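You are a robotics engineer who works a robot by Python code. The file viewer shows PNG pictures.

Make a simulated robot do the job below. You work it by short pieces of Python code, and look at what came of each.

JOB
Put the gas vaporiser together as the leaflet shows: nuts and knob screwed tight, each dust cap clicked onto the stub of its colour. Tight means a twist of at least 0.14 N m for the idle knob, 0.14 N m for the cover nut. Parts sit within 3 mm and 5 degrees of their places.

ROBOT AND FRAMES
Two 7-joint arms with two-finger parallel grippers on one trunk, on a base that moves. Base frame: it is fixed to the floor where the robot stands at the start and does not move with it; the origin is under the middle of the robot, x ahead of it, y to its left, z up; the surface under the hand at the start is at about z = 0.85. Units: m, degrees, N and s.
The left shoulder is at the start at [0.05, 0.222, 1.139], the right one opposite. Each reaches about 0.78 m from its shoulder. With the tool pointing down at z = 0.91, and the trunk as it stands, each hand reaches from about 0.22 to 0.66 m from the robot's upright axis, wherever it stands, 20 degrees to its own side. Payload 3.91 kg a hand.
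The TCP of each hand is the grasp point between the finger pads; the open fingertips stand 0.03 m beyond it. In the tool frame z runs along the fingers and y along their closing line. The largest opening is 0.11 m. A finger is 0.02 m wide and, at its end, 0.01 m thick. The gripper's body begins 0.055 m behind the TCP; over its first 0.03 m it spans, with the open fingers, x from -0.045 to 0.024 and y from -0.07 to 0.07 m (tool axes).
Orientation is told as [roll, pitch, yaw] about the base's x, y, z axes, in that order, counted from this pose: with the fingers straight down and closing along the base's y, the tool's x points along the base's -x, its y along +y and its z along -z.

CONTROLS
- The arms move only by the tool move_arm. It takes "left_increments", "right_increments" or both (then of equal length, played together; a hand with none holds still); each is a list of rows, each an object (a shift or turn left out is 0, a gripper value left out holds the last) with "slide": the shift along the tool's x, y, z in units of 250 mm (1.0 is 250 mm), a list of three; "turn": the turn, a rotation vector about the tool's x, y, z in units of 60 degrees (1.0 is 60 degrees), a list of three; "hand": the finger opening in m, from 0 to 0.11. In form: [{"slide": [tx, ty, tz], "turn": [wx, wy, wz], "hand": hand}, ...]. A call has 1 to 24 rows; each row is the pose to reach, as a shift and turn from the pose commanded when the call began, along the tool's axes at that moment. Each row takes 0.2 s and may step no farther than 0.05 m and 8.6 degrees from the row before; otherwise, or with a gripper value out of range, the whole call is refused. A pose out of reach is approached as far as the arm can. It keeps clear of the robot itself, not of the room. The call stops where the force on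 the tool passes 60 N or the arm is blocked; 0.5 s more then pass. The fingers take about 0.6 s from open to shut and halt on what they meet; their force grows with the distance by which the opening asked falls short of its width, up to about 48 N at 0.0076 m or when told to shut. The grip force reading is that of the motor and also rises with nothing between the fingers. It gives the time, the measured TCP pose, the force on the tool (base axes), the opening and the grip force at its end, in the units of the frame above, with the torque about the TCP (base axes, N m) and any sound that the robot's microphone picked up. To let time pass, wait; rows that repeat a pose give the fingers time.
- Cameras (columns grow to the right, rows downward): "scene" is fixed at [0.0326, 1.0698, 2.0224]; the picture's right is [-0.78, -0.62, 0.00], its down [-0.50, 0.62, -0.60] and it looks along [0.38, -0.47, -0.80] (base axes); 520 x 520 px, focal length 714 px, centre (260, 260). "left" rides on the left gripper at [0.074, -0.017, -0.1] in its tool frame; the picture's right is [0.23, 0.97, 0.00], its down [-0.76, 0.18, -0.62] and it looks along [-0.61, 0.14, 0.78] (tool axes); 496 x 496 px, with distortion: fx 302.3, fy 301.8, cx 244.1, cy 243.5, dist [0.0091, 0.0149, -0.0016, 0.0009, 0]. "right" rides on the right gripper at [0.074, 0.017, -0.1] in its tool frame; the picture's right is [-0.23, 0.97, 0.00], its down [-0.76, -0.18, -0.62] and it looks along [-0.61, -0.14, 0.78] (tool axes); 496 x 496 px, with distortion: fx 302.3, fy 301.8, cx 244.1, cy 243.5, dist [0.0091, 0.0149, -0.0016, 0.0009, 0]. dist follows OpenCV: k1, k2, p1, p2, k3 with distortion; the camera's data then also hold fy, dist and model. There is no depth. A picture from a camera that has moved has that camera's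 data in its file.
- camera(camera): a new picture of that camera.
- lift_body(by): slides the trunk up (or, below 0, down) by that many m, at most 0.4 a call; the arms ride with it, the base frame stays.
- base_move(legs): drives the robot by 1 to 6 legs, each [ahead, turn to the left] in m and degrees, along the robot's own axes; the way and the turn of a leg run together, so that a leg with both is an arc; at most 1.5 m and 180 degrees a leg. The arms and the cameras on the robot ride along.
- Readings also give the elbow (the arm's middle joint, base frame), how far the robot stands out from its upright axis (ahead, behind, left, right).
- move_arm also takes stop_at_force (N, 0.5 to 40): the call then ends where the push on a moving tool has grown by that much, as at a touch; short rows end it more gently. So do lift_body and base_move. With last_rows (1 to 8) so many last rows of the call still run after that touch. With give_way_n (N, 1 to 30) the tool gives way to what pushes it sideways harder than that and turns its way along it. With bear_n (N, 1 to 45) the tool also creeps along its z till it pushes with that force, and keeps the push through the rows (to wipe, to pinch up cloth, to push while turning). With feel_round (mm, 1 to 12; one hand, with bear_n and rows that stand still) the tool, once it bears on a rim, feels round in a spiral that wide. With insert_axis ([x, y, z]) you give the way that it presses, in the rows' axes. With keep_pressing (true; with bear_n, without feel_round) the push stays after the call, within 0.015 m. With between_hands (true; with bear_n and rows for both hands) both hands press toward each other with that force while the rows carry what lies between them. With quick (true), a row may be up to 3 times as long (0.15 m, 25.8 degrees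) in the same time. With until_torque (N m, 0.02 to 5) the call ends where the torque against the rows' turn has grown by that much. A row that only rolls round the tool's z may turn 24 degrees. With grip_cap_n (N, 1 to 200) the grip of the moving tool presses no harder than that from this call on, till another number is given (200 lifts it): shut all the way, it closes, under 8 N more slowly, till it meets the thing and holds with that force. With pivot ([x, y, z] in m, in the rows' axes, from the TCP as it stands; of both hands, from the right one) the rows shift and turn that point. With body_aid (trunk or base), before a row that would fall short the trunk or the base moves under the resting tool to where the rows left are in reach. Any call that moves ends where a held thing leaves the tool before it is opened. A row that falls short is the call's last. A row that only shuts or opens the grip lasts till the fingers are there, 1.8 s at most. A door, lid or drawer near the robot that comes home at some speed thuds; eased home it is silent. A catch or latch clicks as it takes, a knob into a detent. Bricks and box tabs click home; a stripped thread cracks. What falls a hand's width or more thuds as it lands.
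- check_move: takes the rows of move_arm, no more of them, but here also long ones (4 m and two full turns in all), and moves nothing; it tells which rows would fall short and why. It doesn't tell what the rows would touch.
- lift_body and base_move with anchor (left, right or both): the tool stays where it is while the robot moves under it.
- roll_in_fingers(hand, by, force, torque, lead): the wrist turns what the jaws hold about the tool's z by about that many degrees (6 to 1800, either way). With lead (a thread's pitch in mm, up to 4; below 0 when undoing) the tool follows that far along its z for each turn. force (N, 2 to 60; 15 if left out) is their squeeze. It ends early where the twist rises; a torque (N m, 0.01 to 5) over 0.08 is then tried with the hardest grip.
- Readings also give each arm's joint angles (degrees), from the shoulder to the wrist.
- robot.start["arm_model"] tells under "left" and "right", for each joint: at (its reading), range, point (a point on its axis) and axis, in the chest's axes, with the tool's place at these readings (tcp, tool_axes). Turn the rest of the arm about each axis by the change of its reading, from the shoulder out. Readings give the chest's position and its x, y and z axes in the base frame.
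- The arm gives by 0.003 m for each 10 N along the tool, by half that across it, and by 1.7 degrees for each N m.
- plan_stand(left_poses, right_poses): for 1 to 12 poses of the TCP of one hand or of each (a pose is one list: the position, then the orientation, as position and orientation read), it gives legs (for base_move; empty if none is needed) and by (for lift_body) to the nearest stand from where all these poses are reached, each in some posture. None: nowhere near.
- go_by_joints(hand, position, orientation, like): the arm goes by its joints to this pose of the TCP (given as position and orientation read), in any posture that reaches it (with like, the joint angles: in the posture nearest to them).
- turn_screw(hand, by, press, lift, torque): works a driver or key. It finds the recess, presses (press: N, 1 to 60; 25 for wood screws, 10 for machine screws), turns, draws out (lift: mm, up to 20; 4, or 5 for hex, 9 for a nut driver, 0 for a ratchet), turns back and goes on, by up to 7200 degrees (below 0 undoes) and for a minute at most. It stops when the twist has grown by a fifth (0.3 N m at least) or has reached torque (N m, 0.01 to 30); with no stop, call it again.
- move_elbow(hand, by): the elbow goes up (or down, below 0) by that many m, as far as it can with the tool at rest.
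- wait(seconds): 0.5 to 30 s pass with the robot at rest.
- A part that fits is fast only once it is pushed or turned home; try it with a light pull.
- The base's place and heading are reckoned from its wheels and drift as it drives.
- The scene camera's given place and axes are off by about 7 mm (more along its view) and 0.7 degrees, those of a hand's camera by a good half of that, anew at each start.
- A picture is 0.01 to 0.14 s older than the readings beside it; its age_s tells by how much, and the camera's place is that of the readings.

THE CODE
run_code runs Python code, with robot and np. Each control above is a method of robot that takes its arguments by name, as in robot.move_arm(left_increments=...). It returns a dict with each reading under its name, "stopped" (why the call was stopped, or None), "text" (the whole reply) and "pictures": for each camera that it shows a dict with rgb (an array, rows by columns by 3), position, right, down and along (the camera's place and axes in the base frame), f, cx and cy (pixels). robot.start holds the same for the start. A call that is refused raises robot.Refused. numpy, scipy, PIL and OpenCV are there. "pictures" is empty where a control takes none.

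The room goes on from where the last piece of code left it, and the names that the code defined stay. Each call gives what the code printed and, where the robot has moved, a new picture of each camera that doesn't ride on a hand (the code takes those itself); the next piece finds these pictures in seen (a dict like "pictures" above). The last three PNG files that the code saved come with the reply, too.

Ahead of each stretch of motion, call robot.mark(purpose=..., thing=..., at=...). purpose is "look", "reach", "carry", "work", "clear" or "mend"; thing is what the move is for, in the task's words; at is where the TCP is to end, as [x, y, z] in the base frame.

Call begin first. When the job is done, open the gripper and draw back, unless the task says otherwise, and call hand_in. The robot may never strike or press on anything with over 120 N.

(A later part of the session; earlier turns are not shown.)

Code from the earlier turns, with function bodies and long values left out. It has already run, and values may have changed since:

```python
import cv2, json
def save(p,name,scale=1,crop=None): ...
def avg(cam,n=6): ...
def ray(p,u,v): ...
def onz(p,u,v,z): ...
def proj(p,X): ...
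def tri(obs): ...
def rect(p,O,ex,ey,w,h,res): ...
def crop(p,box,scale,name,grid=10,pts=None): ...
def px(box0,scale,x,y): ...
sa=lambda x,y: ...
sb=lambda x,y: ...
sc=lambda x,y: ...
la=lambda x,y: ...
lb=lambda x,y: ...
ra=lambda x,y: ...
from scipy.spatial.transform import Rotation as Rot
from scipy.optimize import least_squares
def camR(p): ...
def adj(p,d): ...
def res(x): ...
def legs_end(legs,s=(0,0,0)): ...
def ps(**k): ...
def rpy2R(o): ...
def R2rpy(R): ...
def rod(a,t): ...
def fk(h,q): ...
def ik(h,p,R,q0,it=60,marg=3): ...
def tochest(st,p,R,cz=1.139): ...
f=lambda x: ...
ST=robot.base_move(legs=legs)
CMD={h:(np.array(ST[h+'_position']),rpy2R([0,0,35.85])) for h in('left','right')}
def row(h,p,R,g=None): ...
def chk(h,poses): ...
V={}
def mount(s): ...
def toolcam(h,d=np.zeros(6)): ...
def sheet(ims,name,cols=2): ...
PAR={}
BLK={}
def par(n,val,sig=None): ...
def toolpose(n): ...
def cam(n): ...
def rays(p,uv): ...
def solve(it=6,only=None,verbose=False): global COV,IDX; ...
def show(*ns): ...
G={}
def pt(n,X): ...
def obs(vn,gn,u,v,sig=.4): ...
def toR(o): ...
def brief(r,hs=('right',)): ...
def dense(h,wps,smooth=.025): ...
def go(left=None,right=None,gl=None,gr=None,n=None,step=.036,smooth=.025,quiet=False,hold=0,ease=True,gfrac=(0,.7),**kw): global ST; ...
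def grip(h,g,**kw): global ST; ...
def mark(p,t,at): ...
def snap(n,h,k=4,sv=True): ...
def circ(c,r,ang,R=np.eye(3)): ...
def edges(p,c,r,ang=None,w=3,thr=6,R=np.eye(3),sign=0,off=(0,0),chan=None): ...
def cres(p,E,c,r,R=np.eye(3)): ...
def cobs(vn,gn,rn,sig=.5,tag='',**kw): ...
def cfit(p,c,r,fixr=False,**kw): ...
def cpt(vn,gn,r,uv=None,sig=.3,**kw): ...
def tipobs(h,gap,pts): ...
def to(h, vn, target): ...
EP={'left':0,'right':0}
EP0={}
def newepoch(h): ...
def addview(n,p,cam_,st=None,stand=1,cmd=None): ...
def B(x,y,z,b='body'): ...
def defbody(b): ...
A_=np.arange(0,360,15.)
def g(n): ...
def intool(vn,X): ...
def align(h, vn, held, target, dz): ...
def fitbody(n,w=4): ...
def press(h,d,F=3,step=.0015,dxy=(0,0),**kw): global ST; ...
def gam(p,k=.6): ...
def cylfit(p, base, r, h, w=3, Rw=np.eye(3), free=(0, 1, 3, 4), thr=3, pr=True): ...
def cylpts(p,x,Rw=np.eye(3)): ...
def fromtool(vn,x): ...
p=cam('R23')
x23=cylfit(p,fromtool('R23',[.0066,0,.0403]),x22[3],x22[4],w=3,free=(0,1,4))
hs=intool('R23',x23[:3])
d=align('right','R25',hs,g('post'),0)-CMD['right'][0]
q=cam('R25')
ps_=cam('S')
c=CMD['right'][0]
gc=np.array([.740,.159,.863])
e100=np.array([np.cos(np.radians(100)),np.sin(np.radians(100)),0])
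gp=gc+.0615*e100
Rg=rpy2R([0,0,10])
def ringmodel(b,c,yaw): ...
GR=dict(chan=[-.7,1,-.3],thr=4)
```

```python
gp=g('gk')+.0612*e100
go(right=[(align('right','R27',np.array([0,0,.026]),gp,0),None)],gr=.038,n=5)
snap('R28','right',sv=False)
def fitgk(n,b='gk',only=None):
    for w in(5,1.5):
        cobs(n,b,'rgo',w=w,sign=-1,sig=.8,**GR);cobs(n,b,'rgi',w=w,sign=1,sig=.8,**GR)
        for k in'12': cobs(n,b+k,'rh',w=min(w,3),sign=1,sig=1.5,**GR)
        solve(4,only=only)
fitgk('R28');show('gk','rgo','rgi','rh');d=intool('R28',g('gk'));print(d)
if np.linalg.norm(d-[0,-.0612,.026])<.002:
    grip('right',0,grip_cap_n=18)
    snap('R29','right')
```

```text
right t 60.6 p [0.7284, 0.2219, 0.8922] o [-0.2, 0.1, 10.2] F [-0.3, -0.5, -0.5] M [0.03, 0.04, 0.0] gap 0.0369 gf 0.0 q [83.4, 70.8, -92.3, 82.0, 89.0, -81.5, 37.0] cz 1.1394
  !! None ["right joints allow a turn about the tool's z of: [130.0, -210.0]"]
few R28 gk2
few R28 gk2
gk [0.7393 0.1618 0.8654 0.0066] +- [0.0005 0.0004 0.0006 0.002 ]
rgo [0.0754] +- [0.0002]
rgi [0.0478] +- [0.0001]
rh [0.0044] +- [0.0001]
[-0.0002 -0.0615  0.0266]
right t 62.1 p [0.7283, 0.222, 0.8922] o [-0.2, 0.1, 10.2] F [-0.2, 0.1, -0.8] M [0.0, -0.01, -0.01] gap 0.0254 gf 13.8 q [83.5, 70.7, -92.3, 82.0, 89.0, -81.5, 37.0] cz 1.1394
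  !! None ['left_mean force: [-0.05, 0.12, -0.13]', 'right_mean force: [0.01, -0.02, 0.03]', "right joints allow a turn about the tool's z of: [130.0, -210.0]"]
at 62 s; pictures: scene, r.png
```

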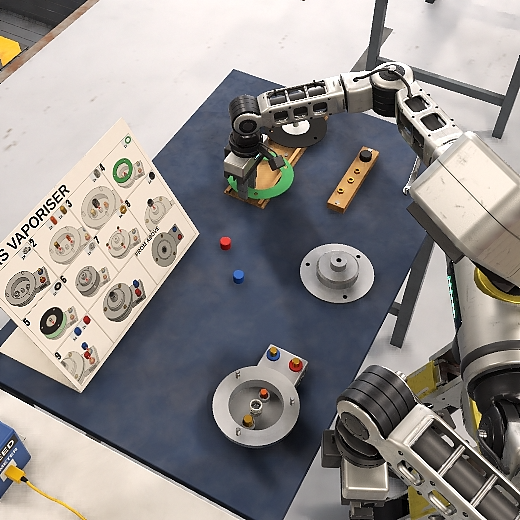

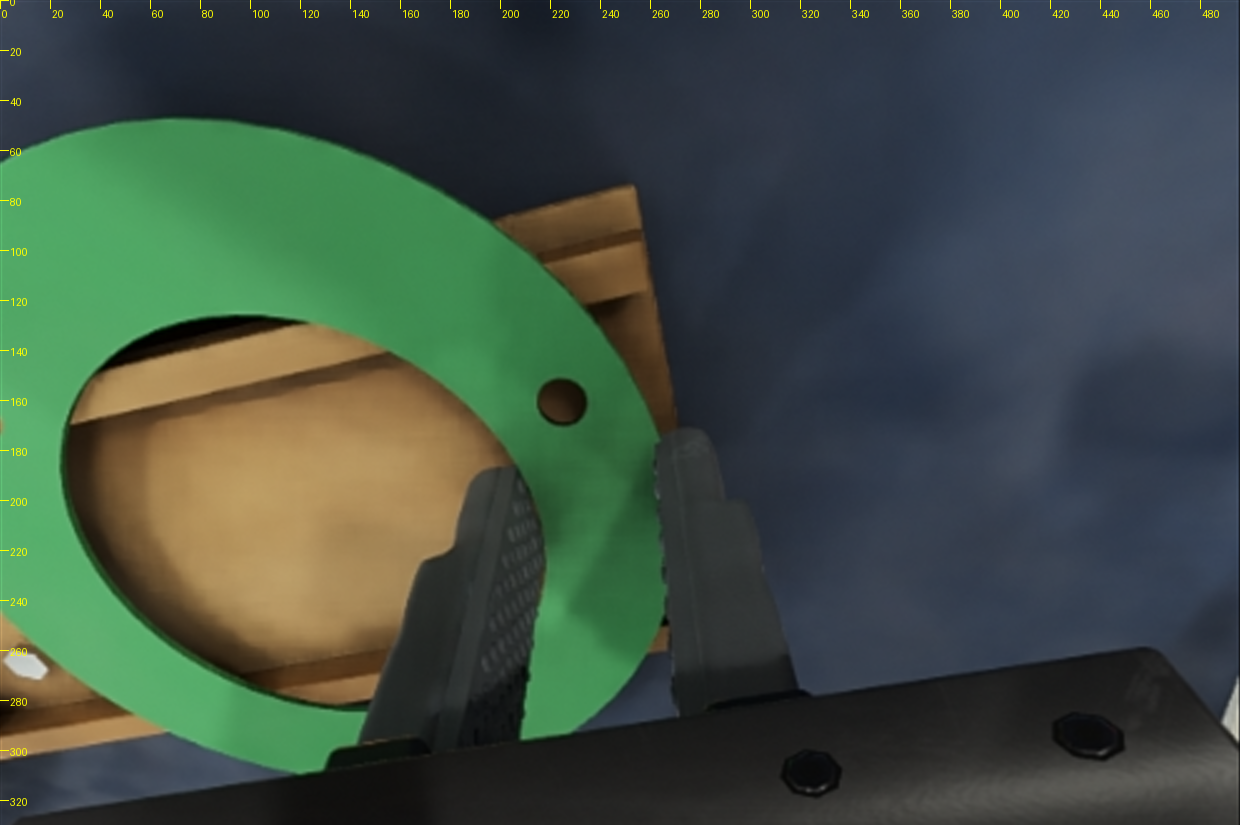

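```python
UP=np.diag([-1.,1,-1])  # held part's axes in the tool at yaw 0 (z up)
def heldR(x): return UP@Rot.from_euler('zyx',[x[5],x[4],x[3]]).as_matrix()
def heldfit(vn,x0,feats,ws=(5,2,1.5),pri=(1,1,.003,.03,.03,1),h='right',**kw):
    p=dict(toolcam(h,PAR['c_'+h]),rgb=V[vn]['p']['rgb']);x=np.array(x0,float);x0=x.copy()
    for w in ws:
        R=heldR(x);Es=[]
        for (c,r,sg,th_) in feats:
            c=np.array(c,float);d=R.T@(p['position']-x[:3])-c;ang=np.arange(0,360,3. if r>.02 else 12.)
            vis=(np.cos(np.radians(ang))*d[0]+np.sin(np.radians(ang))*d[1]>r)
            low=(vis if th_>0 else ~vis) if th_ else np.zeros(len(ang),bool)
            for m,cc in((low,c-[0,0,abs(th_)]),(~low,c)):
                if m.any():
                    E=edges(p,x[:3]+R@cc,r,ang[m],w=w,R=R,sign=sg,**kw)
                    if len(E): Es.append((E,cc,r))
        def f(y):
            R=heldR(y);return np.concatenate([cres(p,E,y[:3]+R@cc,r,R) for E,cc,r in Es]+[.4*(y-x0)/pri])
        s=least_squares(f,x,loss='cauchy',f_scale=max(.4,w/5),x_scale=[.001]*3+[.02]*3);x=s.x
    print(vn,'held',x[:3],np.degrees(x[3:]).round(2),'n',len(s.fun),'med %.2f'%np.median(np.abs(s.fun)))
    return x
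def heldpts(x,feats,h='right'):
    R=heldR(x);return proj(toolcam(h,PAR['c_'+h]),np.vstack([circ(x[:3]+R@np.array(c,float),r,np.arange(0,360,4. if r>.02 else 20.),R) for c,r,_,_ in feats]))
holes=[np.array([.0622*np.cos(a),.0622*np.sin(a),0]) for a in np.radians([0,120,240])]
FG=[((0,0,0),.075,-1,.0018),((0,0,0),.048,1,-.0018),(holes[1],.0046,1,-.001)]
xg0=heldfit('R29',[*intool('R29',g('gk')),0,0,PAR['gk'][3]-np.radians(10.1)],FG,**GR)
c=CMD['right'][0];Rg2=rpy2R([0,0,np.degrees(PAR['body'][3]-xg0[5])]);end=g('fl')-Rg2@xg0[:3];print(end,R2rpy(Rg2))
chk('right',[(c+[-.01,.01,.05],Rg),(end+[0,0,.06],Rg2),(end+[0,0,.005],Rg2)])
mark('carry','green gasket',end+[0,0,.007])
go(right=[(c+[-.005,.008,.04],None)],n=4)
snap('R30','right',sv=False);xg=heldfit('R30',xg0,FG,ws=(8,4,2,1.5),**GR)
crop(V['R30']['p'],(0,0,400,330),3,'r.png',20,heldpts(xg,FG));
```

```text
R29 held [ 0.001  -0.0597  0.0259] [  0.29  -0.05 -10.85] n 193 med 0.22
[0.3273 0.6027 0.917 ] [  0.       0.     110.7709]
every row is in reach
right t 64.0 p [0.7236, 0.2302, 0.933] o [0.0, 0.1, 9.8] F [1.3, 0.5, -1.1] M [0.02, -0.04, 0.01] gap 0.0254 gf 14.0 q [87.1, 71.1, -89.5, 84.2, 89.4, -87.8, 39.0] cz 1.1394
  !! None ["right joints allow a turn about the tool's z of: [130.0, -210.0]"]
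R30 held [ 0.0011 -0.0597  0.026 ] [  0.23  -0.15 -10.84] n 199 med 0.15
at 64 s; pictures: scene, r.png
```

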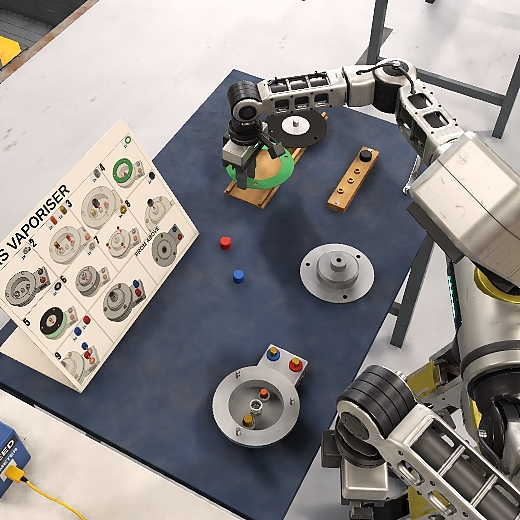

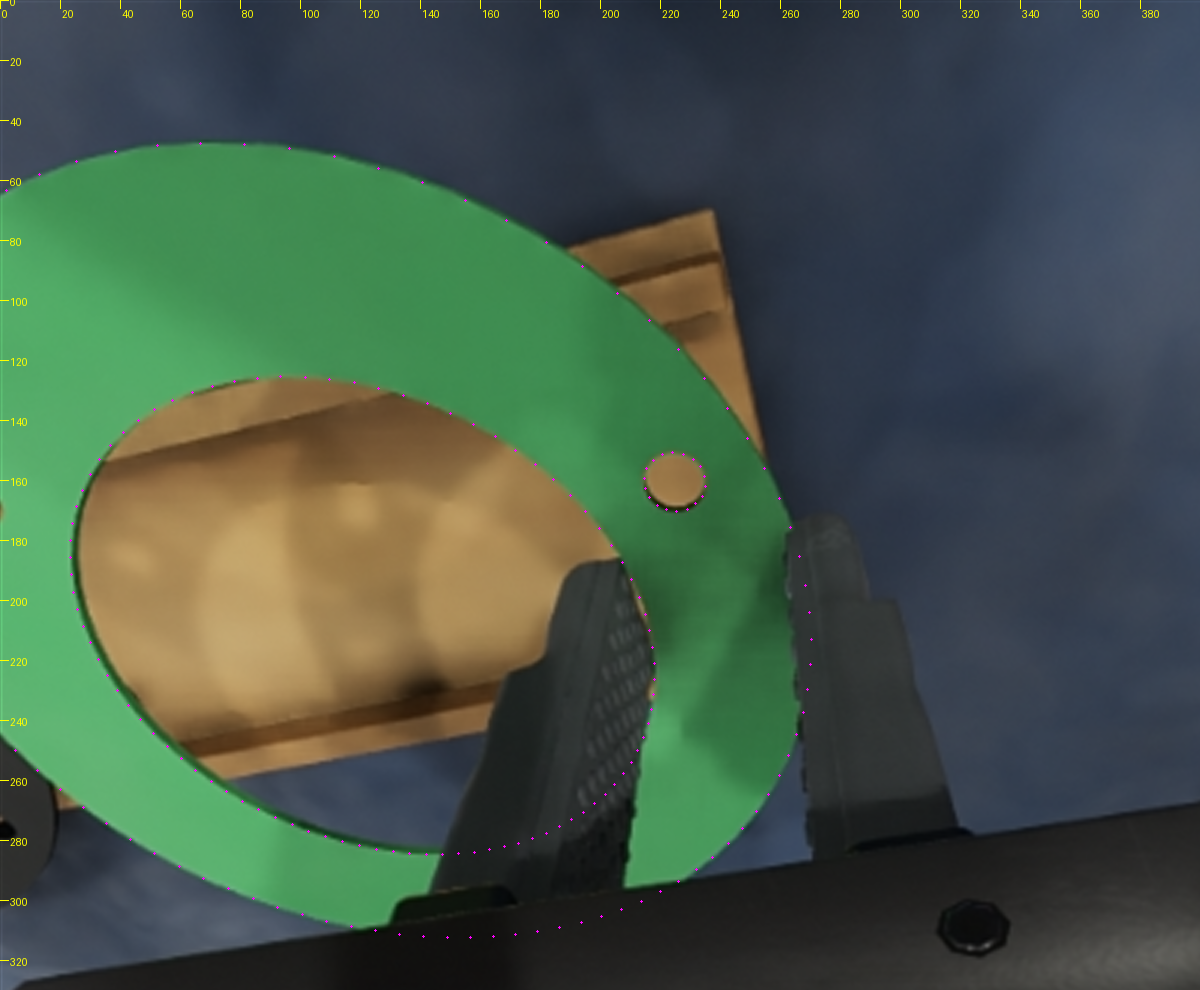

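```python
heldfit('R28',xg0,FG,**GR)
def cmdfor(h,p,R):  # command for a true pose, by the epoch's offset
    e='e_%s%d'%(h,EP[h]);Re=Rot.from_rotvec(PAR[e][3:]).as_matrix()
    return Re.T@(np.array(p)-EP0[e]-PAR[e][:3])+EP0[e],Re.T@toR(R)
go(right=[(end+[.12,-.09,.07],[0,0,88]),cmdfor('right',end+[.01,-.01,.062],Rg2),cmdfor('right',end+[0,0,.04],Rg2)],step=.03)
snap('R31','right',sv=False);xg=heldfit('R31',xg,FG,**GR)
p=cam('R31')
def bodypts(p): return proj(p,np.vstack([circ(g('fl'),.075,np.arange(0,360,4.)),circ(g('fl'),.048,np.arange(0,360,4.))]+[circ(g('stud%dt'%k),.003,A_) for k in(1,2,3)]))
crop(p,(0,0,400,330),3,'r.png',20,bodypts(p));
```

```text
R28 held [-0.     -0.0614  0.0259] [ 0.27 -0.19 -9.85] n 196 med 0.20
right t 69.1 p [0.3279, 0.6017, 0.9574] o [0.0, -0.1, 110.6] F [0.7, 0.8, 0.3] M [0.01, 0.03, 0.01] gap 0.0254 gf 14.6 q [91.7, 0.8, -89.9, 95.2, 91.7, -89.9, 19.5] cz 1.1375
  !! None ["right joints allow a turn about the tool's z of: [150.0, -190.0]"]
R31 held [ 0.0011 -0.0597  0.026 ] [  0.26  -0.13 -10.97] n 200 med 0.20
at 69 s; pictures: scene, r.png
```

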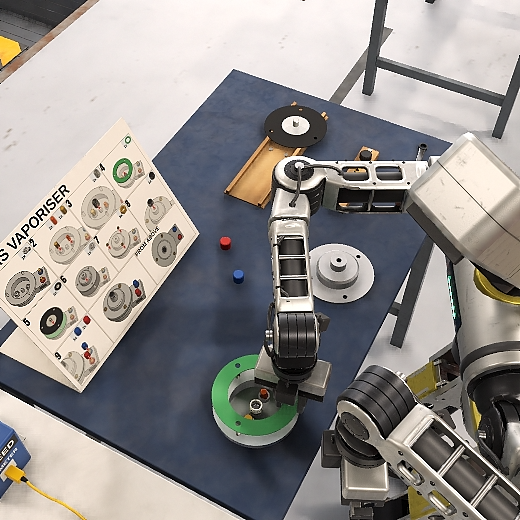

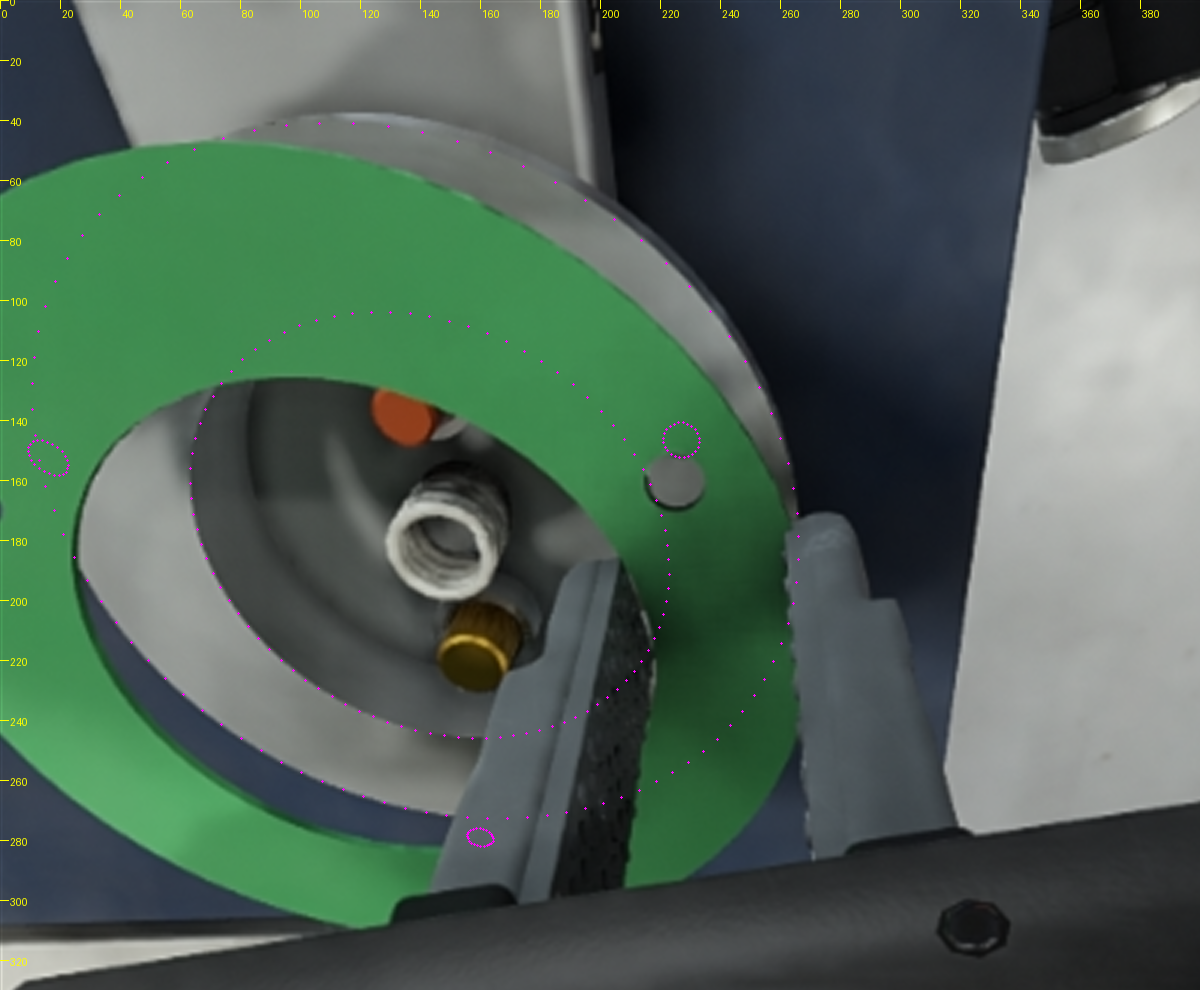

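```python
def occl(vn,X,x,rmin=0,rmax=.075):
    # True where the held disc hides the world points X
    t,R=toolpose(vn);Rh=R@heldR(x);c=t+R@x[:3];o=Rh.T@(cam(vn)['position']-c);Y=(X-c)@Rh
    k=o[2]/(o[2]-Y[:,2]);r=np.linalg.norm(o[:2]+(Y[:,:2]-o[:2])*k[:,None],axis=1)
    return (r>rmin-.003)&(r<rmax+.003)
def fingermask(h,gap):
    m=np.zeros((496,496),np.uint8);tc=toolcam(h,PAR['c_'+h])
    for s in(1,-1):
        P=[[x,s*(gap/2+y),z] for x in(-.011,.011) for y,z in((-.001,.032),(.013,.032),(.019,.012),(.022,-.05),(-.001,-.05))]
        cv2.fillConvexPoly(m,cv2.convexHull(proj(tc,P).astype(np.int32)),1)
    cv2.fillPoly(m,[np.array([[0,322],[496,250],[496,496],[0,496]] if h=='right' else [[0,260],[496,332],[496,496],[0,496]])],1)
    return cv2.dilate(m,np.ones((5,5),np.uint8))
def visang(vn,c,r,x=None,rmin=0,step=3.):
    a=np.arange(0,360,step);X=circ(c,r,a);h=V[vn]['cam'];uv=np.clip(proj(cam(vn),X),0,495).astype(int)
    ok=fingermask(h,V[vn]['st'][h+'_finger_gap'])[uv[:,1],uv[:,0]]==0
    if x is not None: ok&=~occl(vn,X,x,rmin)
    return a[ok]
def fitbody2(n,x,rmin=0,w=3):
    for ww in(w,1.5):
        for rn,sg in(('rout',-1),('rin',1)):
            a=visang(n,g('fl'),PAR[rn][0],x,rmin)
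            if len(a)>3: cobs(n,'fl',rn,w=ww,sign=sg,sig=.8,thr=4,ang=a)
        solve(5,only=['v_'+n])
def discerr(vn,x,hole0=0):
    t,R=toolpose(vn);Rh=R@heldR(x);c=t+R@x[:3]
    dy=(PAR['body'][3]-np.arctan2(Rh[1,0],Rh[0,0])+np.pi/3)%(2*np.pi/3)-np.pi/3
    print('centre error',g('fl')-c,'yaw error %.2f'%np.degrees(dy),'tilt',np.degrees(Rh[:2,2]).round(2))
    return g('fl')-c,dy
def disccmd(vn,x,hz,h='right'):
    d,dy=discerr(vn,x);t,R=toolpose(vn);Rz=rod([0,0,1],dy)
    return CMD[h][0]+d+[0,0,hz]+(R-Rz@R)@x[:3],Rz@CMD[h][1]
fitbody2('R31',xg,.048)
go(right=[disccmd('R31',xg,.024)],n=4)
snap('R32','right',sv=False);fitbody2('R32',xg,.048);discerr('R32',xg)
p=cam('R32');crop(p,(0,0,400,330),3,'r.png',20,bodypts(p))
pl=snap('L4','left',sv=False);S2=avg('scene',3)
sheet([crop(gam(p),(205,140,245,180),14,None,5,bodypts(p)),crop(pl,(0,70,125,200),4.5,None),crop(S2,(205,350,305,450),5.6,None)],'a.png')
```

```text
centre error [-0.0002  0.0011 -0.0398] yaw error 0.24 tilt [ 0.29 -0.03]
right t 70.4 p [0.3272, 0.6043, 0.9416] o [0.0, 0.0, 111.1] F [0.0, 0.6, -1.1] M [-0.01, 0.02, 0.0] gap 0.0254 gf 14.2 q [90.1, 0.5, -91.3, 94.7, 90.1, -88.7, 18.9] cz 1.1375
  !! None ["right joints allow a turn about the tool's z of: [150.0, -190.0]"]
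centre error [ 0.0004 -0.0009 -0.0242] yaw error -0.21 tilt [0.3  0.01]
at 70 s; pictures: scene, r.png, a.png
```

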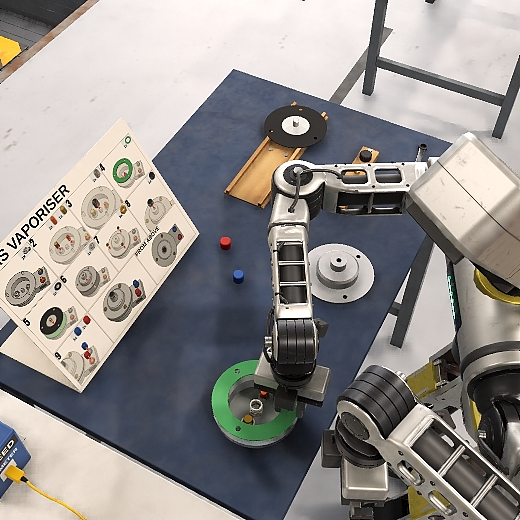

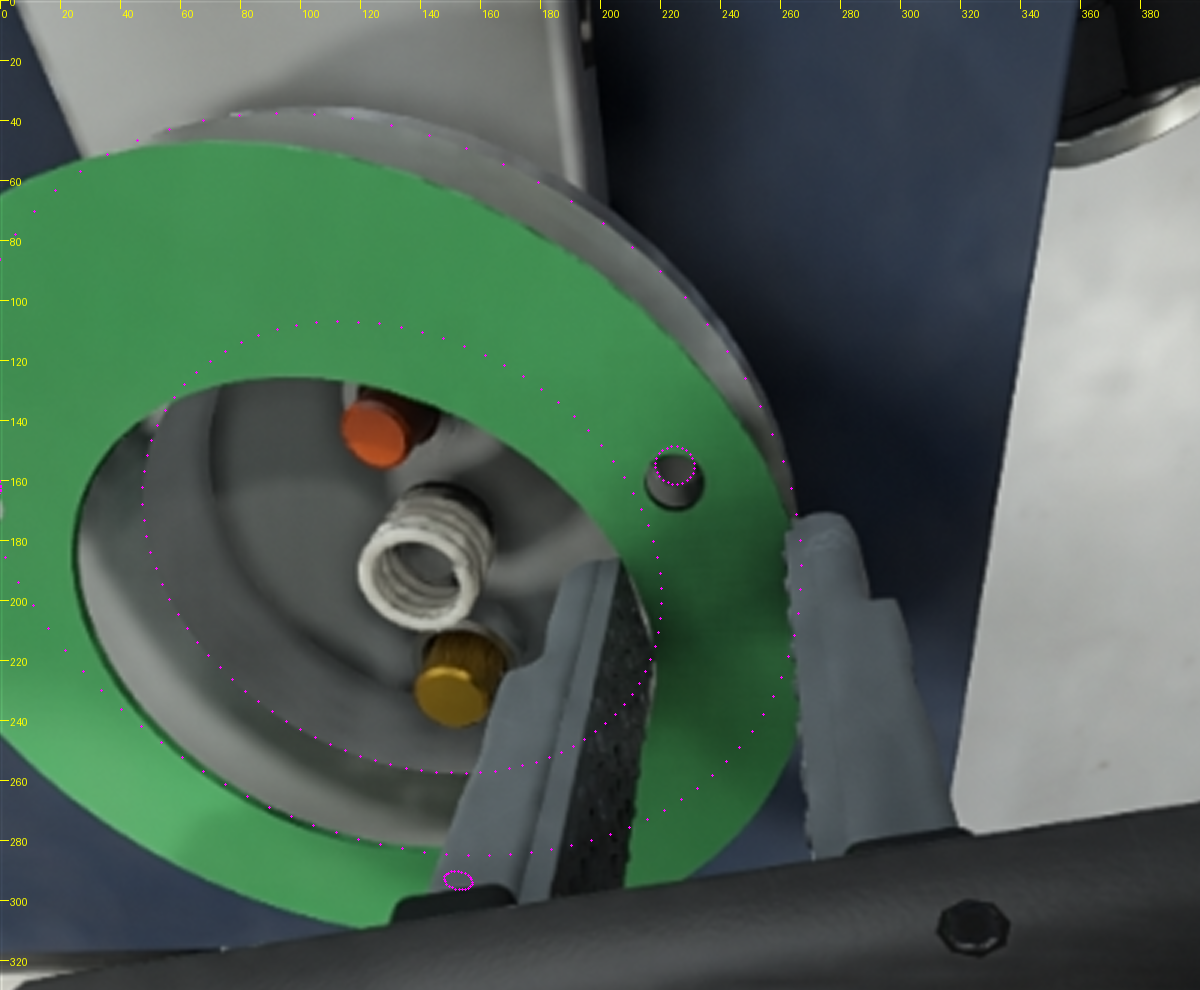

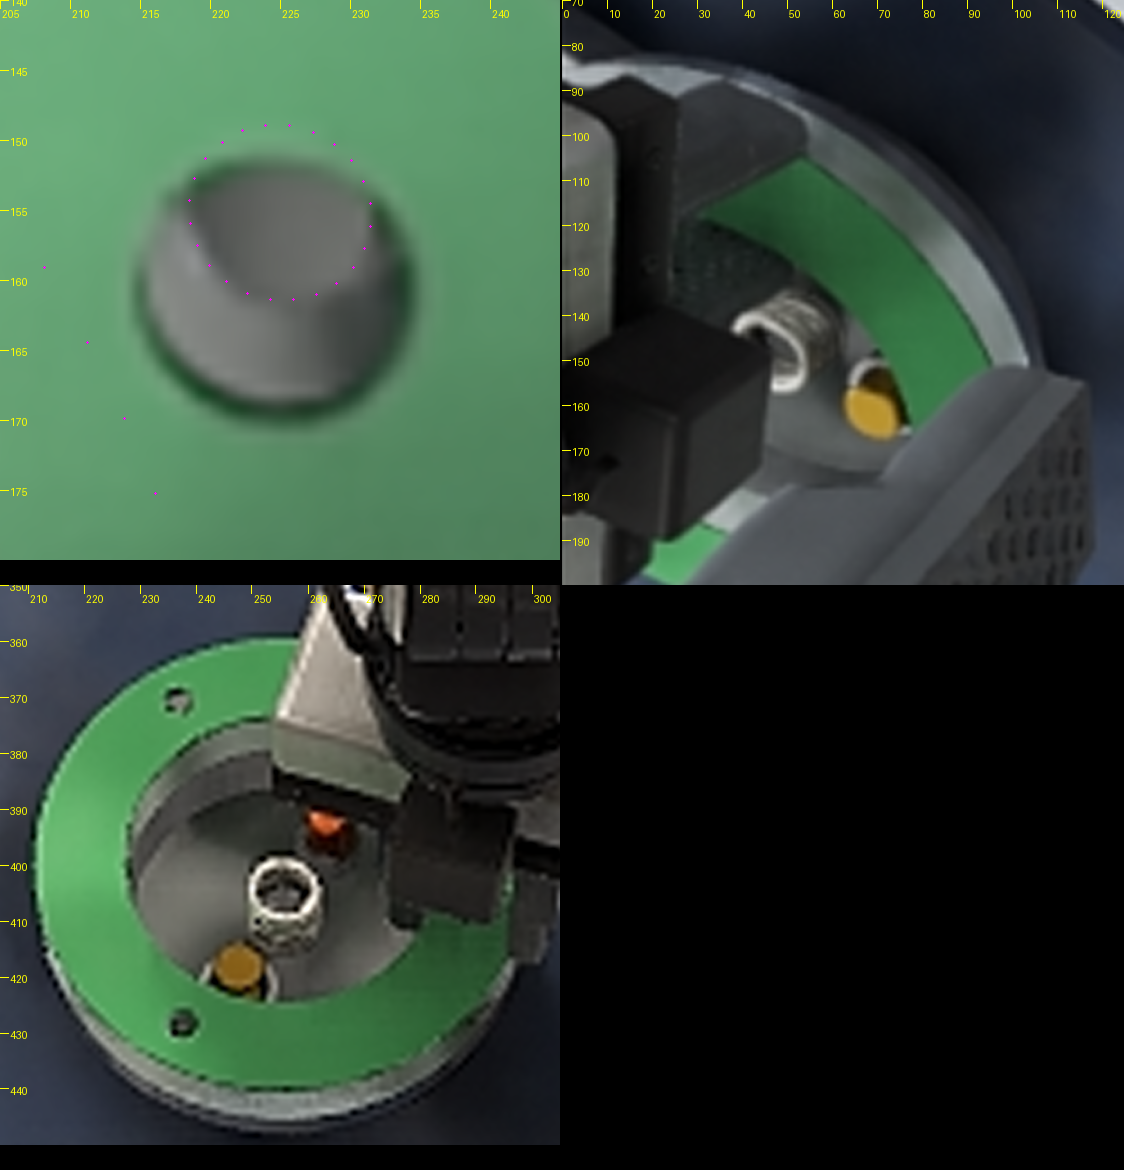

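```python
press('right',.008,F=2.5,dxy=(.0003,-.0006),step=.0013)
snap('R33','right',sv=False);xg2=heldfit('R33',xg,FG,ws=(8,4,2,1.5),**GR);fitbody2('R33',xg2,.048);d,_=discerr('R33',xg2)
if not ST['stopped'] and np.abs(xg2[3:5]-xg[3:5]).max()<.01:
    press('right',-d[2]-.0062,F=3,step=.002)
    snap('R34','right',sv=False);xg2=heldfit('R34',xg,FG,ws=(8,4,2,1.5),**GR);discerr('R34',xg2)
p=avg('right',2);S2=avg('scene',3);crop(p,(0,0,400,330),3,'r.png',20)
sheet([crop(gam(p),(205,140,245,190),12,None,5),crop(S2,(205,350,305,450),6,None)],'a.png')
```

```text
right t 72.3 p [0.3275, 0.6028, 0.9348] o [0.0, 0.0, 111.0] F [-1.6, 0.5, -0.7] M [0.0, 0.06, -0.04] gap 0.0254 gf 14.1 q [89.3, 0.8, -91.9, 94.8, 89.2, -88.0, 18.8] cz 1.1374
  !! None ["right joints allow a turn about the tool's z of: [150.0, -190.0]"]
R33 held [ 0.0011 -0.0597  0.0261] [  0.21  -0.09 -11.  ] n 196 med 0.20
few R33 fl
few R33 fl
centre error [-0.0002 -0.0003 -0.0165] yaw error -0.13 tilt [ 0.3  -0.04]
right t 74.1 p [0.3277, 0.603, 0.9239] o [0.1, -0.1, 111.0] F [0.1, -0.2, -0.2] M [0.0, 0.0, 0.03] gap 0.0254 gf 13.8 q [88.2, 0.7, -92.8, 94.6, 88.1, -87.2, 18.8] cz 1.1375
  !! None ["right joints allow a turn about the tool's z of: [150.0, -190.0]"]
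R34 held [ 0.0012 -0.0597  0.026 ] [  0.17  -0.09 -10.96] n 175 med 0.13
centre error [-0.0001 -0.0009 -0.0066] yaw error -0.16 tilt [ 0.37 -0.06]
at 74 s; pictures: scene, r.png, a.png
```

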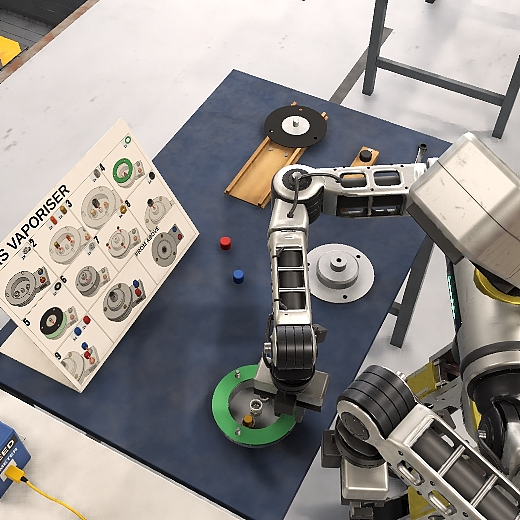

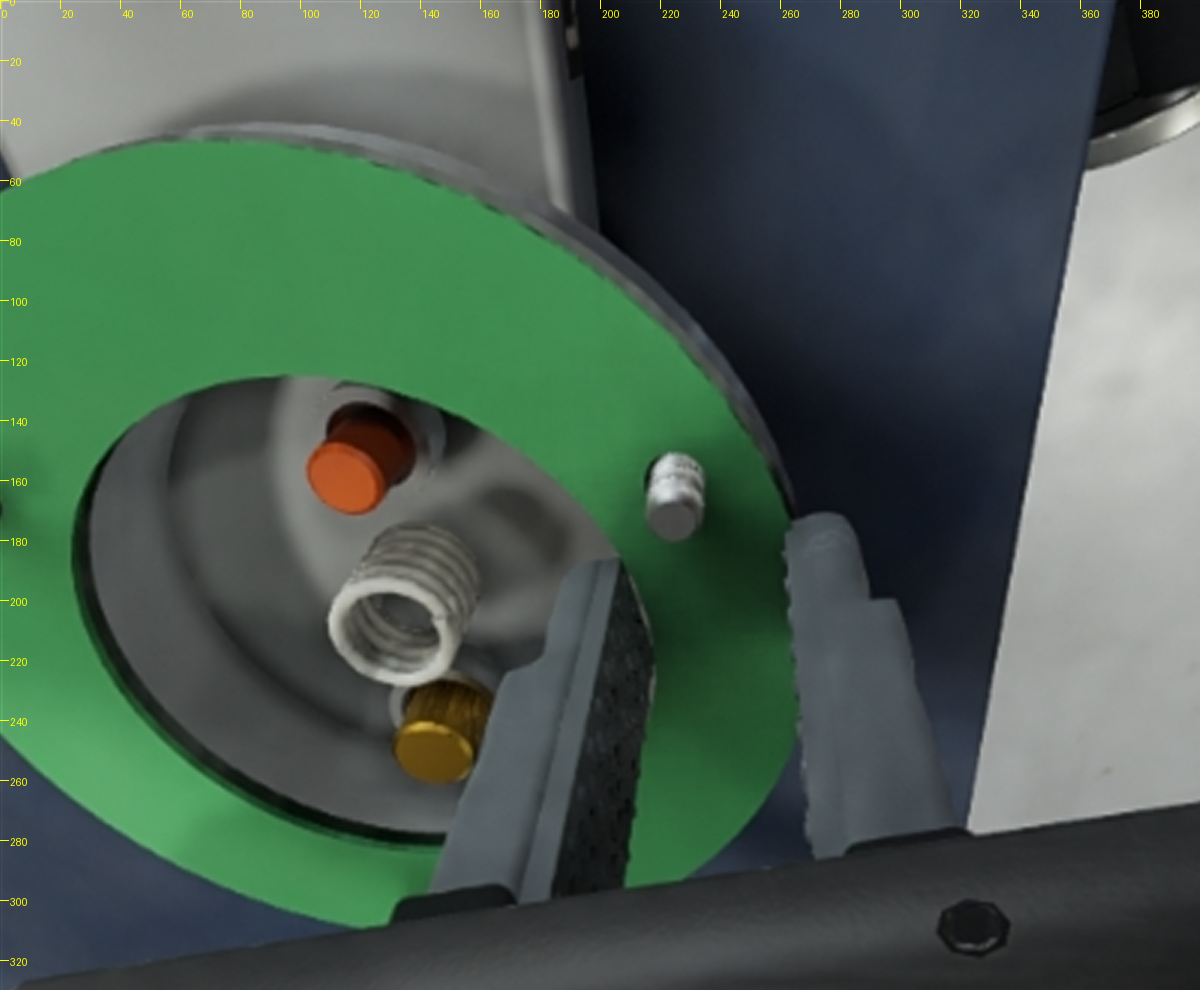

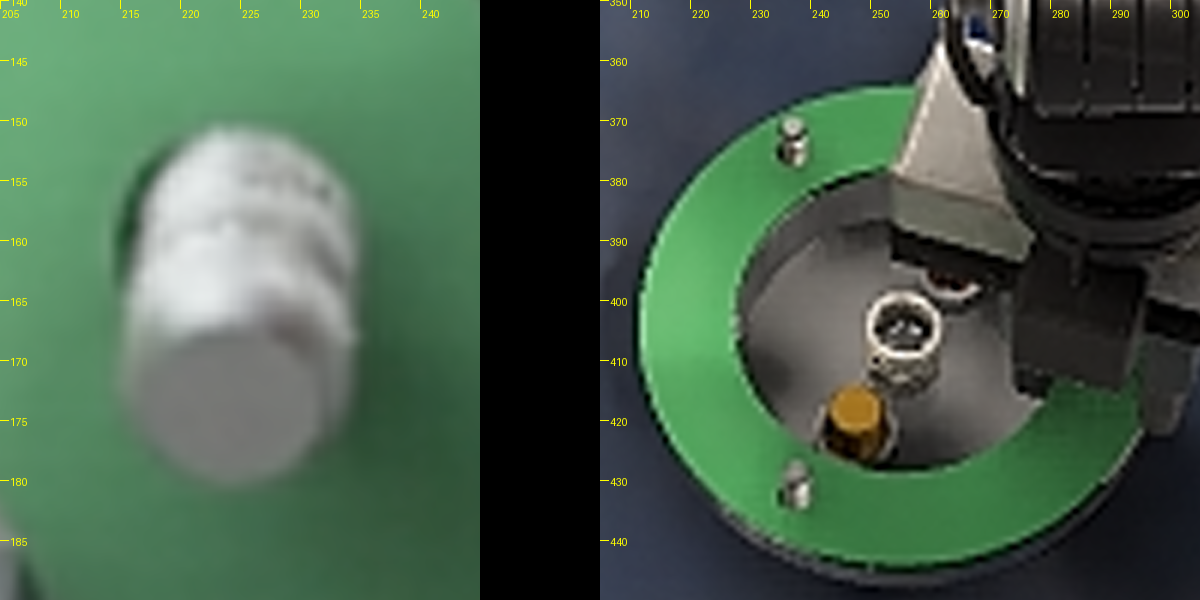

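```python
c=CMD['right'][0]
mark('clear','green gasket',c+[0,0,.05])
grip('right',.034)
go(right=[(c+[0,0,.05],None)],n=3,quiet=True)
snap('R35','right',sv=False)
ringmodel('gk_',g('fl')+[0,0,.002],np.degrees(PAR['body'][3]))
for w in(5,1.5):
    cobs('R35','gk_','rgo',w=w,sign=-1,sig=.8,**GR);cobs('R35','gk_','rgi',w=w,sign=1,sig=.8,**GR);solve(4,only=['gk_'])
print(PAR['gk_'],PAR['body'])
x=heldfit('R35',[*intool('R35',g('gk_')),0,0,xg[5]],FG[:2],**GR);discerr('R35',x)
crop(cam('R35'),(0,0,400,330),2.5,'b.png',20,bodypts(cam('R35')))
dc=g('di');Rd=rpy2R([0,0,-4.7])
chk('right',[(dc+[0,0,.1],Rd),(dc+[0,0,.035],Rd)])
if np.abs(np.degrees(x[3:5])).max()<1.2:
    mark('reach','diaphragm',dc+[0,0,.038])
    go(right=[(c+[.06,-.06,.08],[0,0,97]),(dc+[-.03,.03,.125],[0,0,2]),cmdfor('right',dc+[0,0,.09],Rd)],smooth=.04,step=.04)
    snap('R36','right')
```

```text
right t 74.6 p [0.3274, 0.603, 0.9238] o [0.0, -0.1, 110.8] F [0.0, -0.6, -0.8] M [-0.05, -0.03, 0.01] gap 0.0342 gf 0.1 q [88.2, 0.7, -92.8, 94.7, 87.9, -87.2, 19.0] cz 1.1375
  !! None ['left_mean force: [-0.17, 0.08, -0.37]', 'right_mean force: [-0.38, -0.33, -0.31]', "right joints allow a turn about the tool's z of: [150.0, -190.0]"]
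[0.3834 0.6238 0.8929 1.7439] [0.3835 0.6229 0.8911 1.7439]
R35 held [ 0.0008 -0.0594  0.0795] [  0.08   0.22 -10.97] n 217 med 0.10
centre error [ 0.0001 -0.0007 -0.0028] yaw error -0.10 tilt [0.1  0.05]
every row is in reach
right t 80.6 p [0.7711, -0.0147, 0.956] o [-0.1, 0.2, -4.8] F [0.8, -0.2, -0.2] M [-0.06, 0.0, -0.02] gap 0.0342 gf 0.1 q [91.5, 82.8, -90.1, 52.5, 89.3, -91.3, 10.3] cz 1.1401
  !! None ["right joints allow a turn about the tool's z of: [160.0, -180.0]"]
at 81 s; pictures: scene, b.png, r.png
```

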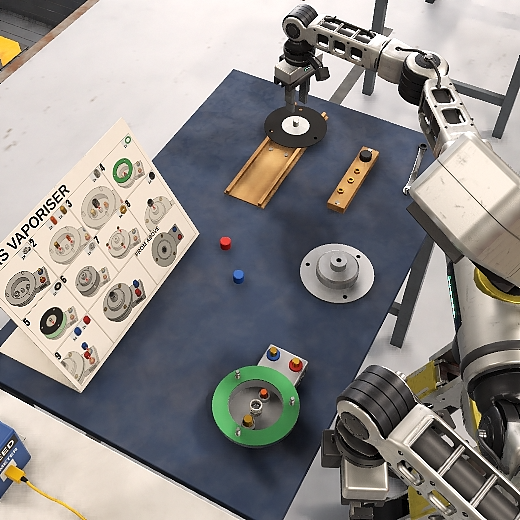

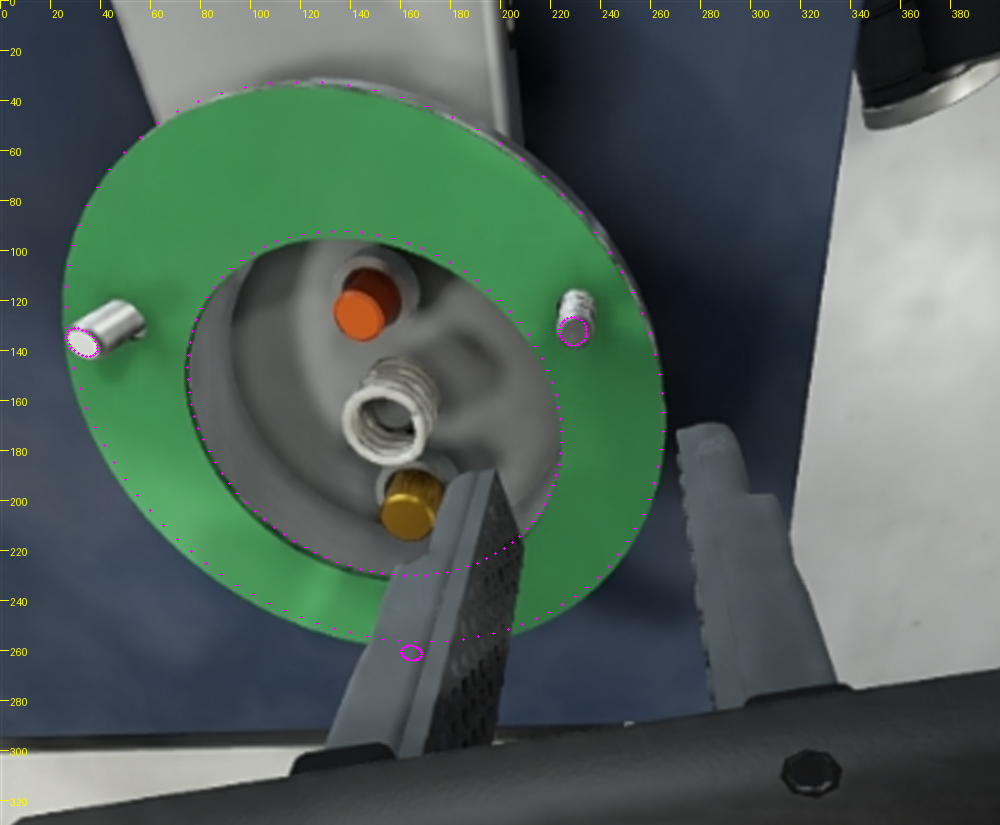

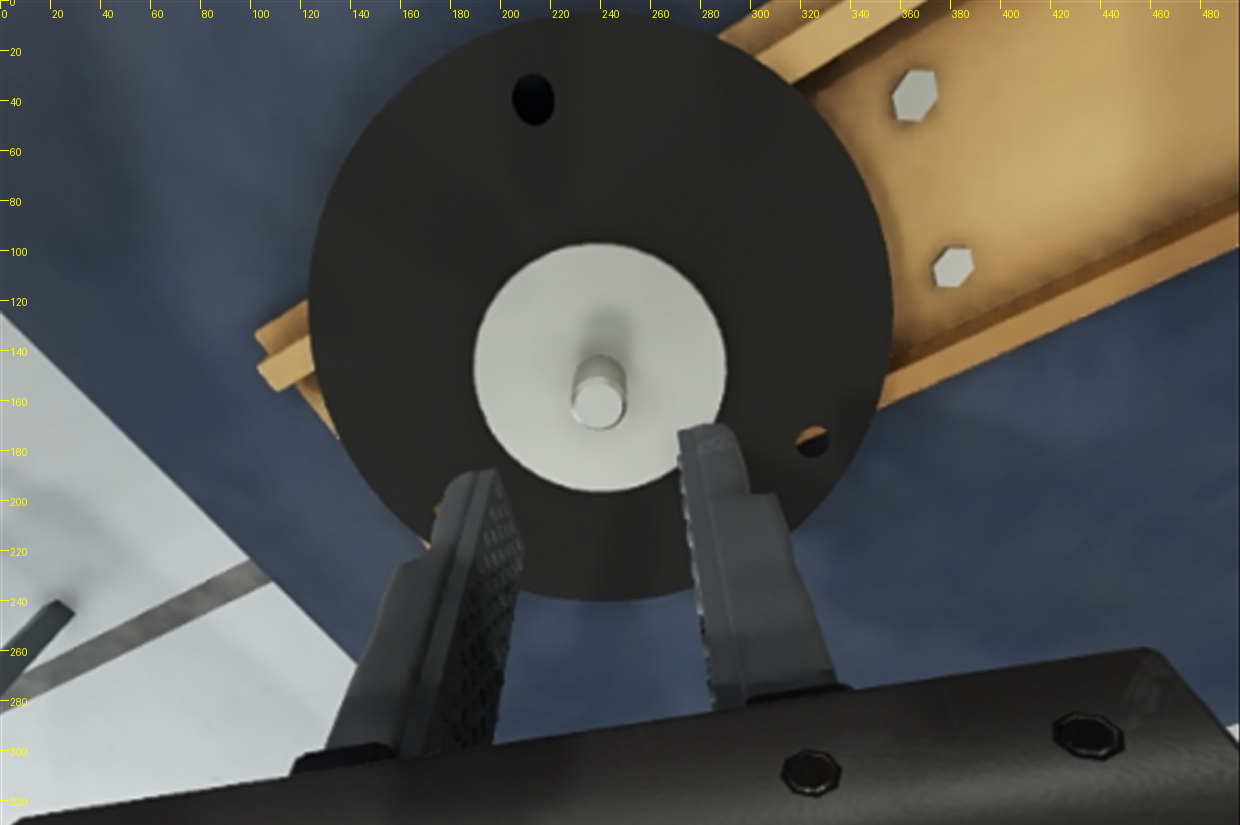

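```python
for k in list(BLK):
    if k[1]=='gk_': del BLK[k]
obs('R35','stud3t',32.8,137.0,.6);obs('R35','stud1t',229.4,132.6,.6)
obs('R36','di1',213.3,39.5,.7);obs('R36','di0',325,176.7,.7);solve(4)
par('rdo',.075,.001)
for w in(3,1.5):
    cobs('R36','di','rdo',w=w,sig=.8,thr=2.5,ang=visang('R36',g('di'),.075));solve(4)
show('di','rdo');p=cam('R36')
c1,r1=cfit(p,g('di')+[0,0,.002],.032,w=4,sign=-1);print(c1-g('di'))
o,d=ray(p,239.4,162.4);k=((g('di')-o)[:2]@d[:2])/(d[:2]@d[:2]);print('stem top',o+k*d-g('di'))
for z in(.001,.002,.003,.004): print(z,intool('R36',onz(p,239.5,141.7,g('di')[2]+z))-intool('R36',g('di')))
FD=[((0,0,0),.075,0,.0015)]+[(h_,.0046,0,0) for h_ in holes]+[((0,0,.002),r1,-1,0)]
xd=heldfit('R36',[*intool('R36',g('di')),0,0,np.radians(60)],FD,ws=(3,1.5),thr=2.5)
go(right=[(align('right','R36',np.array([0,0,.0365]),g('di'),0),None)],gr=.028,n=5)
snap('R37','right',sv=False);xd=heldfit('R37',[*intool('R37',g('di')),0,0,xd[5]],FD,ws=(4,2,1.5),thr=2.5)
if np.abs(xd[:2]).max()<.0013:
    grip('right',0,grip_cap_n=30)
    snap('R38','right',sv=False);xd=heldfit('R38',xd,FD,ws=(4,2,1.5),thr=2.5)
crop(gam(avg('right',2)),(0,0,496,330),2.5,'r.png',20,heldpts(xd,FD));
```

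```text
di [ 0.7709 -0.0144  0.8662  0.9634] +- [0.0005 0.0005 0.0007 0.0042]
rdo [0.0749] +- [0.0002]
cfit [ 0.7707 -0.0144  0.8682] r 0.03286 n 45 med 0.11
[-0.0002 -0.0001  0.002 ]
stem top [-0.     -0.      0.0179]
0.001 [ 0.0065  0.0013 -0.001 ]
0.002 [ 0.0069  0.0014 -0.002 ]
0.003 [ 0.0073  0.0015 -0.003 ]
0.004 [ 0.0076  0.0016 -0.004 ]
R36 held [-0.0004 -0.0002  0.0906] [ 0.13 -0.5  60.02] n 299 med 0.12
right t 82.0 p [0.7702, -0.0147, 0.9032] o [-0.1, 0.1, -4.8] F [0.1, -1.0, -0.7] M [-0.02, -0.02, 0.01] gap 0.0284 gf 0.0 q [82.9, 82.2, -92.4, 52.0, 94.9, -82.1, 10.0] cz 1.1401
  !! None ["right joints allow a turn about the tool's z of: [160.0, -180.0]"]
R37 held [-0.0006 -0.0009  0.0377] [ 0.13 -0.44 59.95] n 274 med 0.17
right t 83.1 p [0.7703, -0.0146, 0.9031] o [0.0, 0.1, -4.8] F [0.0, 0.1, 0.0] M [-0.02, -0.02, 0.0] gap 0.013 gf 28.1 q [82.9, 82.2, -92.3, 51.9, 95.1, -82.1, 9.9] cz 1.1401
  !! None ['left_mean force: [0.01, -0.04, -0.11]', 'right_mean force: [0.08, -0.37, 0.07]', "right joints allow a turn about the tool's z of: [160.0, -180.0]"]
R38 held [-0.0006  0.0001  0.0376] [ 0.01 -0.37 59.93] n 280 med 0.16
at 83 s; pictures: scene, r.png
```

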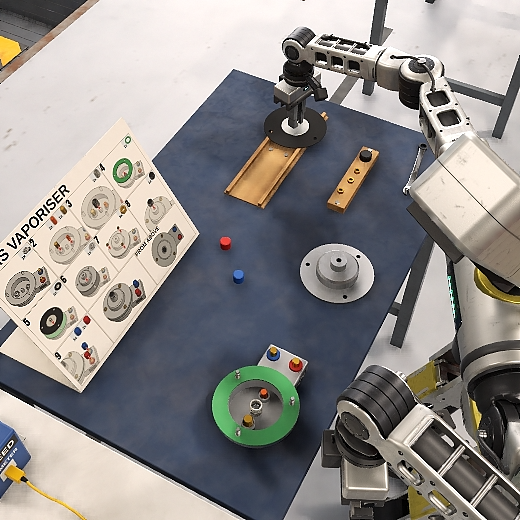

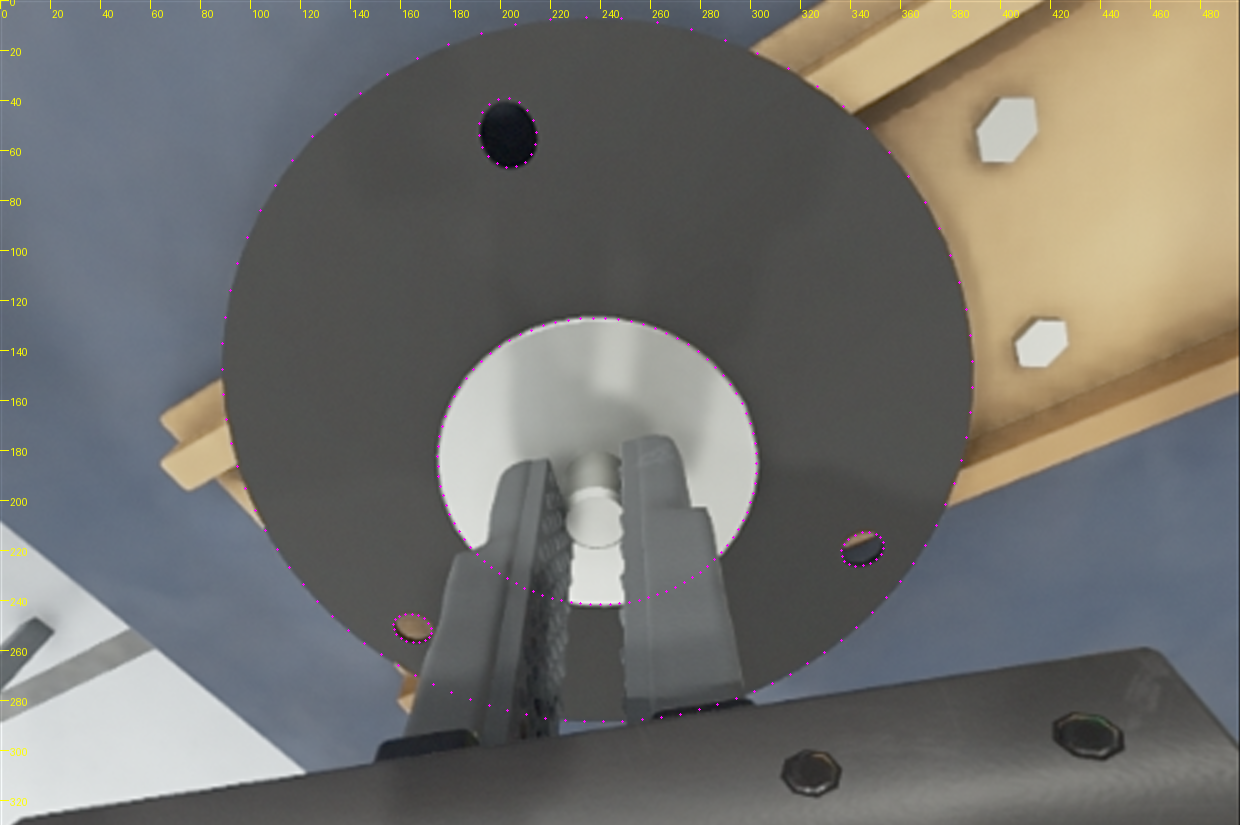

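```python
c=CMD['right'][0];Rd2=rpy2R([0,0,np.degrees(PAR['body'][3]-xd[5])]);end=g('fl')-Rd2@xd[:3];print(end,R2rpy(Rd2))
chk('right',[(c+[-.01,.01,.05],Rd),(end+[0,0,.06],Rd2),(end+[0,0,.003],Rd2)])
mark('carry','diaphragm',end+[0,0,.004])
go(right=[(c+[-.008,.012,.06],None),cmdfor('right',end+[.06,-.09,.065],rpy2R([0,0,36])),cmdfor('right',end+[.004,-.006,.055],Rd2),cmdfor('right',end+[0,0,.027],Rd2)],step=.036,smooth=.03)
snap('R39','right',sv=False);xd=heldfit('R39',xd,FD,ws=(5,2,1.5),thr=2.5);discerr('R39',xd)
p=cam('R39');crop(gam(p),(0,0,496,330),2.5,'r.png',20,bodypts(p))
pl=snap('L5','left',sv=False)
def holesheet(vn,name='a.png',extra=[]):
    p=cam(vn);ims=[]
    for k in(1,2,3):
        u,v=proj(p,g('stud%dt'%k))[0].round();ims.append(crop(gam(p,.5),(u-20,v-18,u+20,v+22),12,None,5,proj(p,circ(g('stud%dt'%k),.003,A_))))
    sheet(ims+extra,name)
holesheet('R39',extra=[crop(gam(pl),(0,70,120,190),4,None)])
```

```text
[0.3831 0.6225 0.9287] [ 0.     0.    39.972]
every row is in reach
right t 88.9 p [0.3823, 0.6236, 0.9558] o [0.2, 0.0, 40.0] F [-0.3, 0.5, -1.1] M [-0.01, 0.02, 0.0] gap 0.013 gf 28.2 q [91.3, 2.6, -90.1, 85.6, 91.4, -89.9, 78.8] cz 1.1391
  !! None ["right joints allow a turn about the tool's z of: [90.0, -250.0]"]
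R39 held [-0.0005  0.0001  0.0376] [ 0.05 -0.38 59.98] n 265 med 0.24
centre error [ 0.0015 -0.0014 -0.027 ] yaw error -0.09 tilt [-0.12 -0.44]
at 89 s; pictures: scene, r.png, a.png
```

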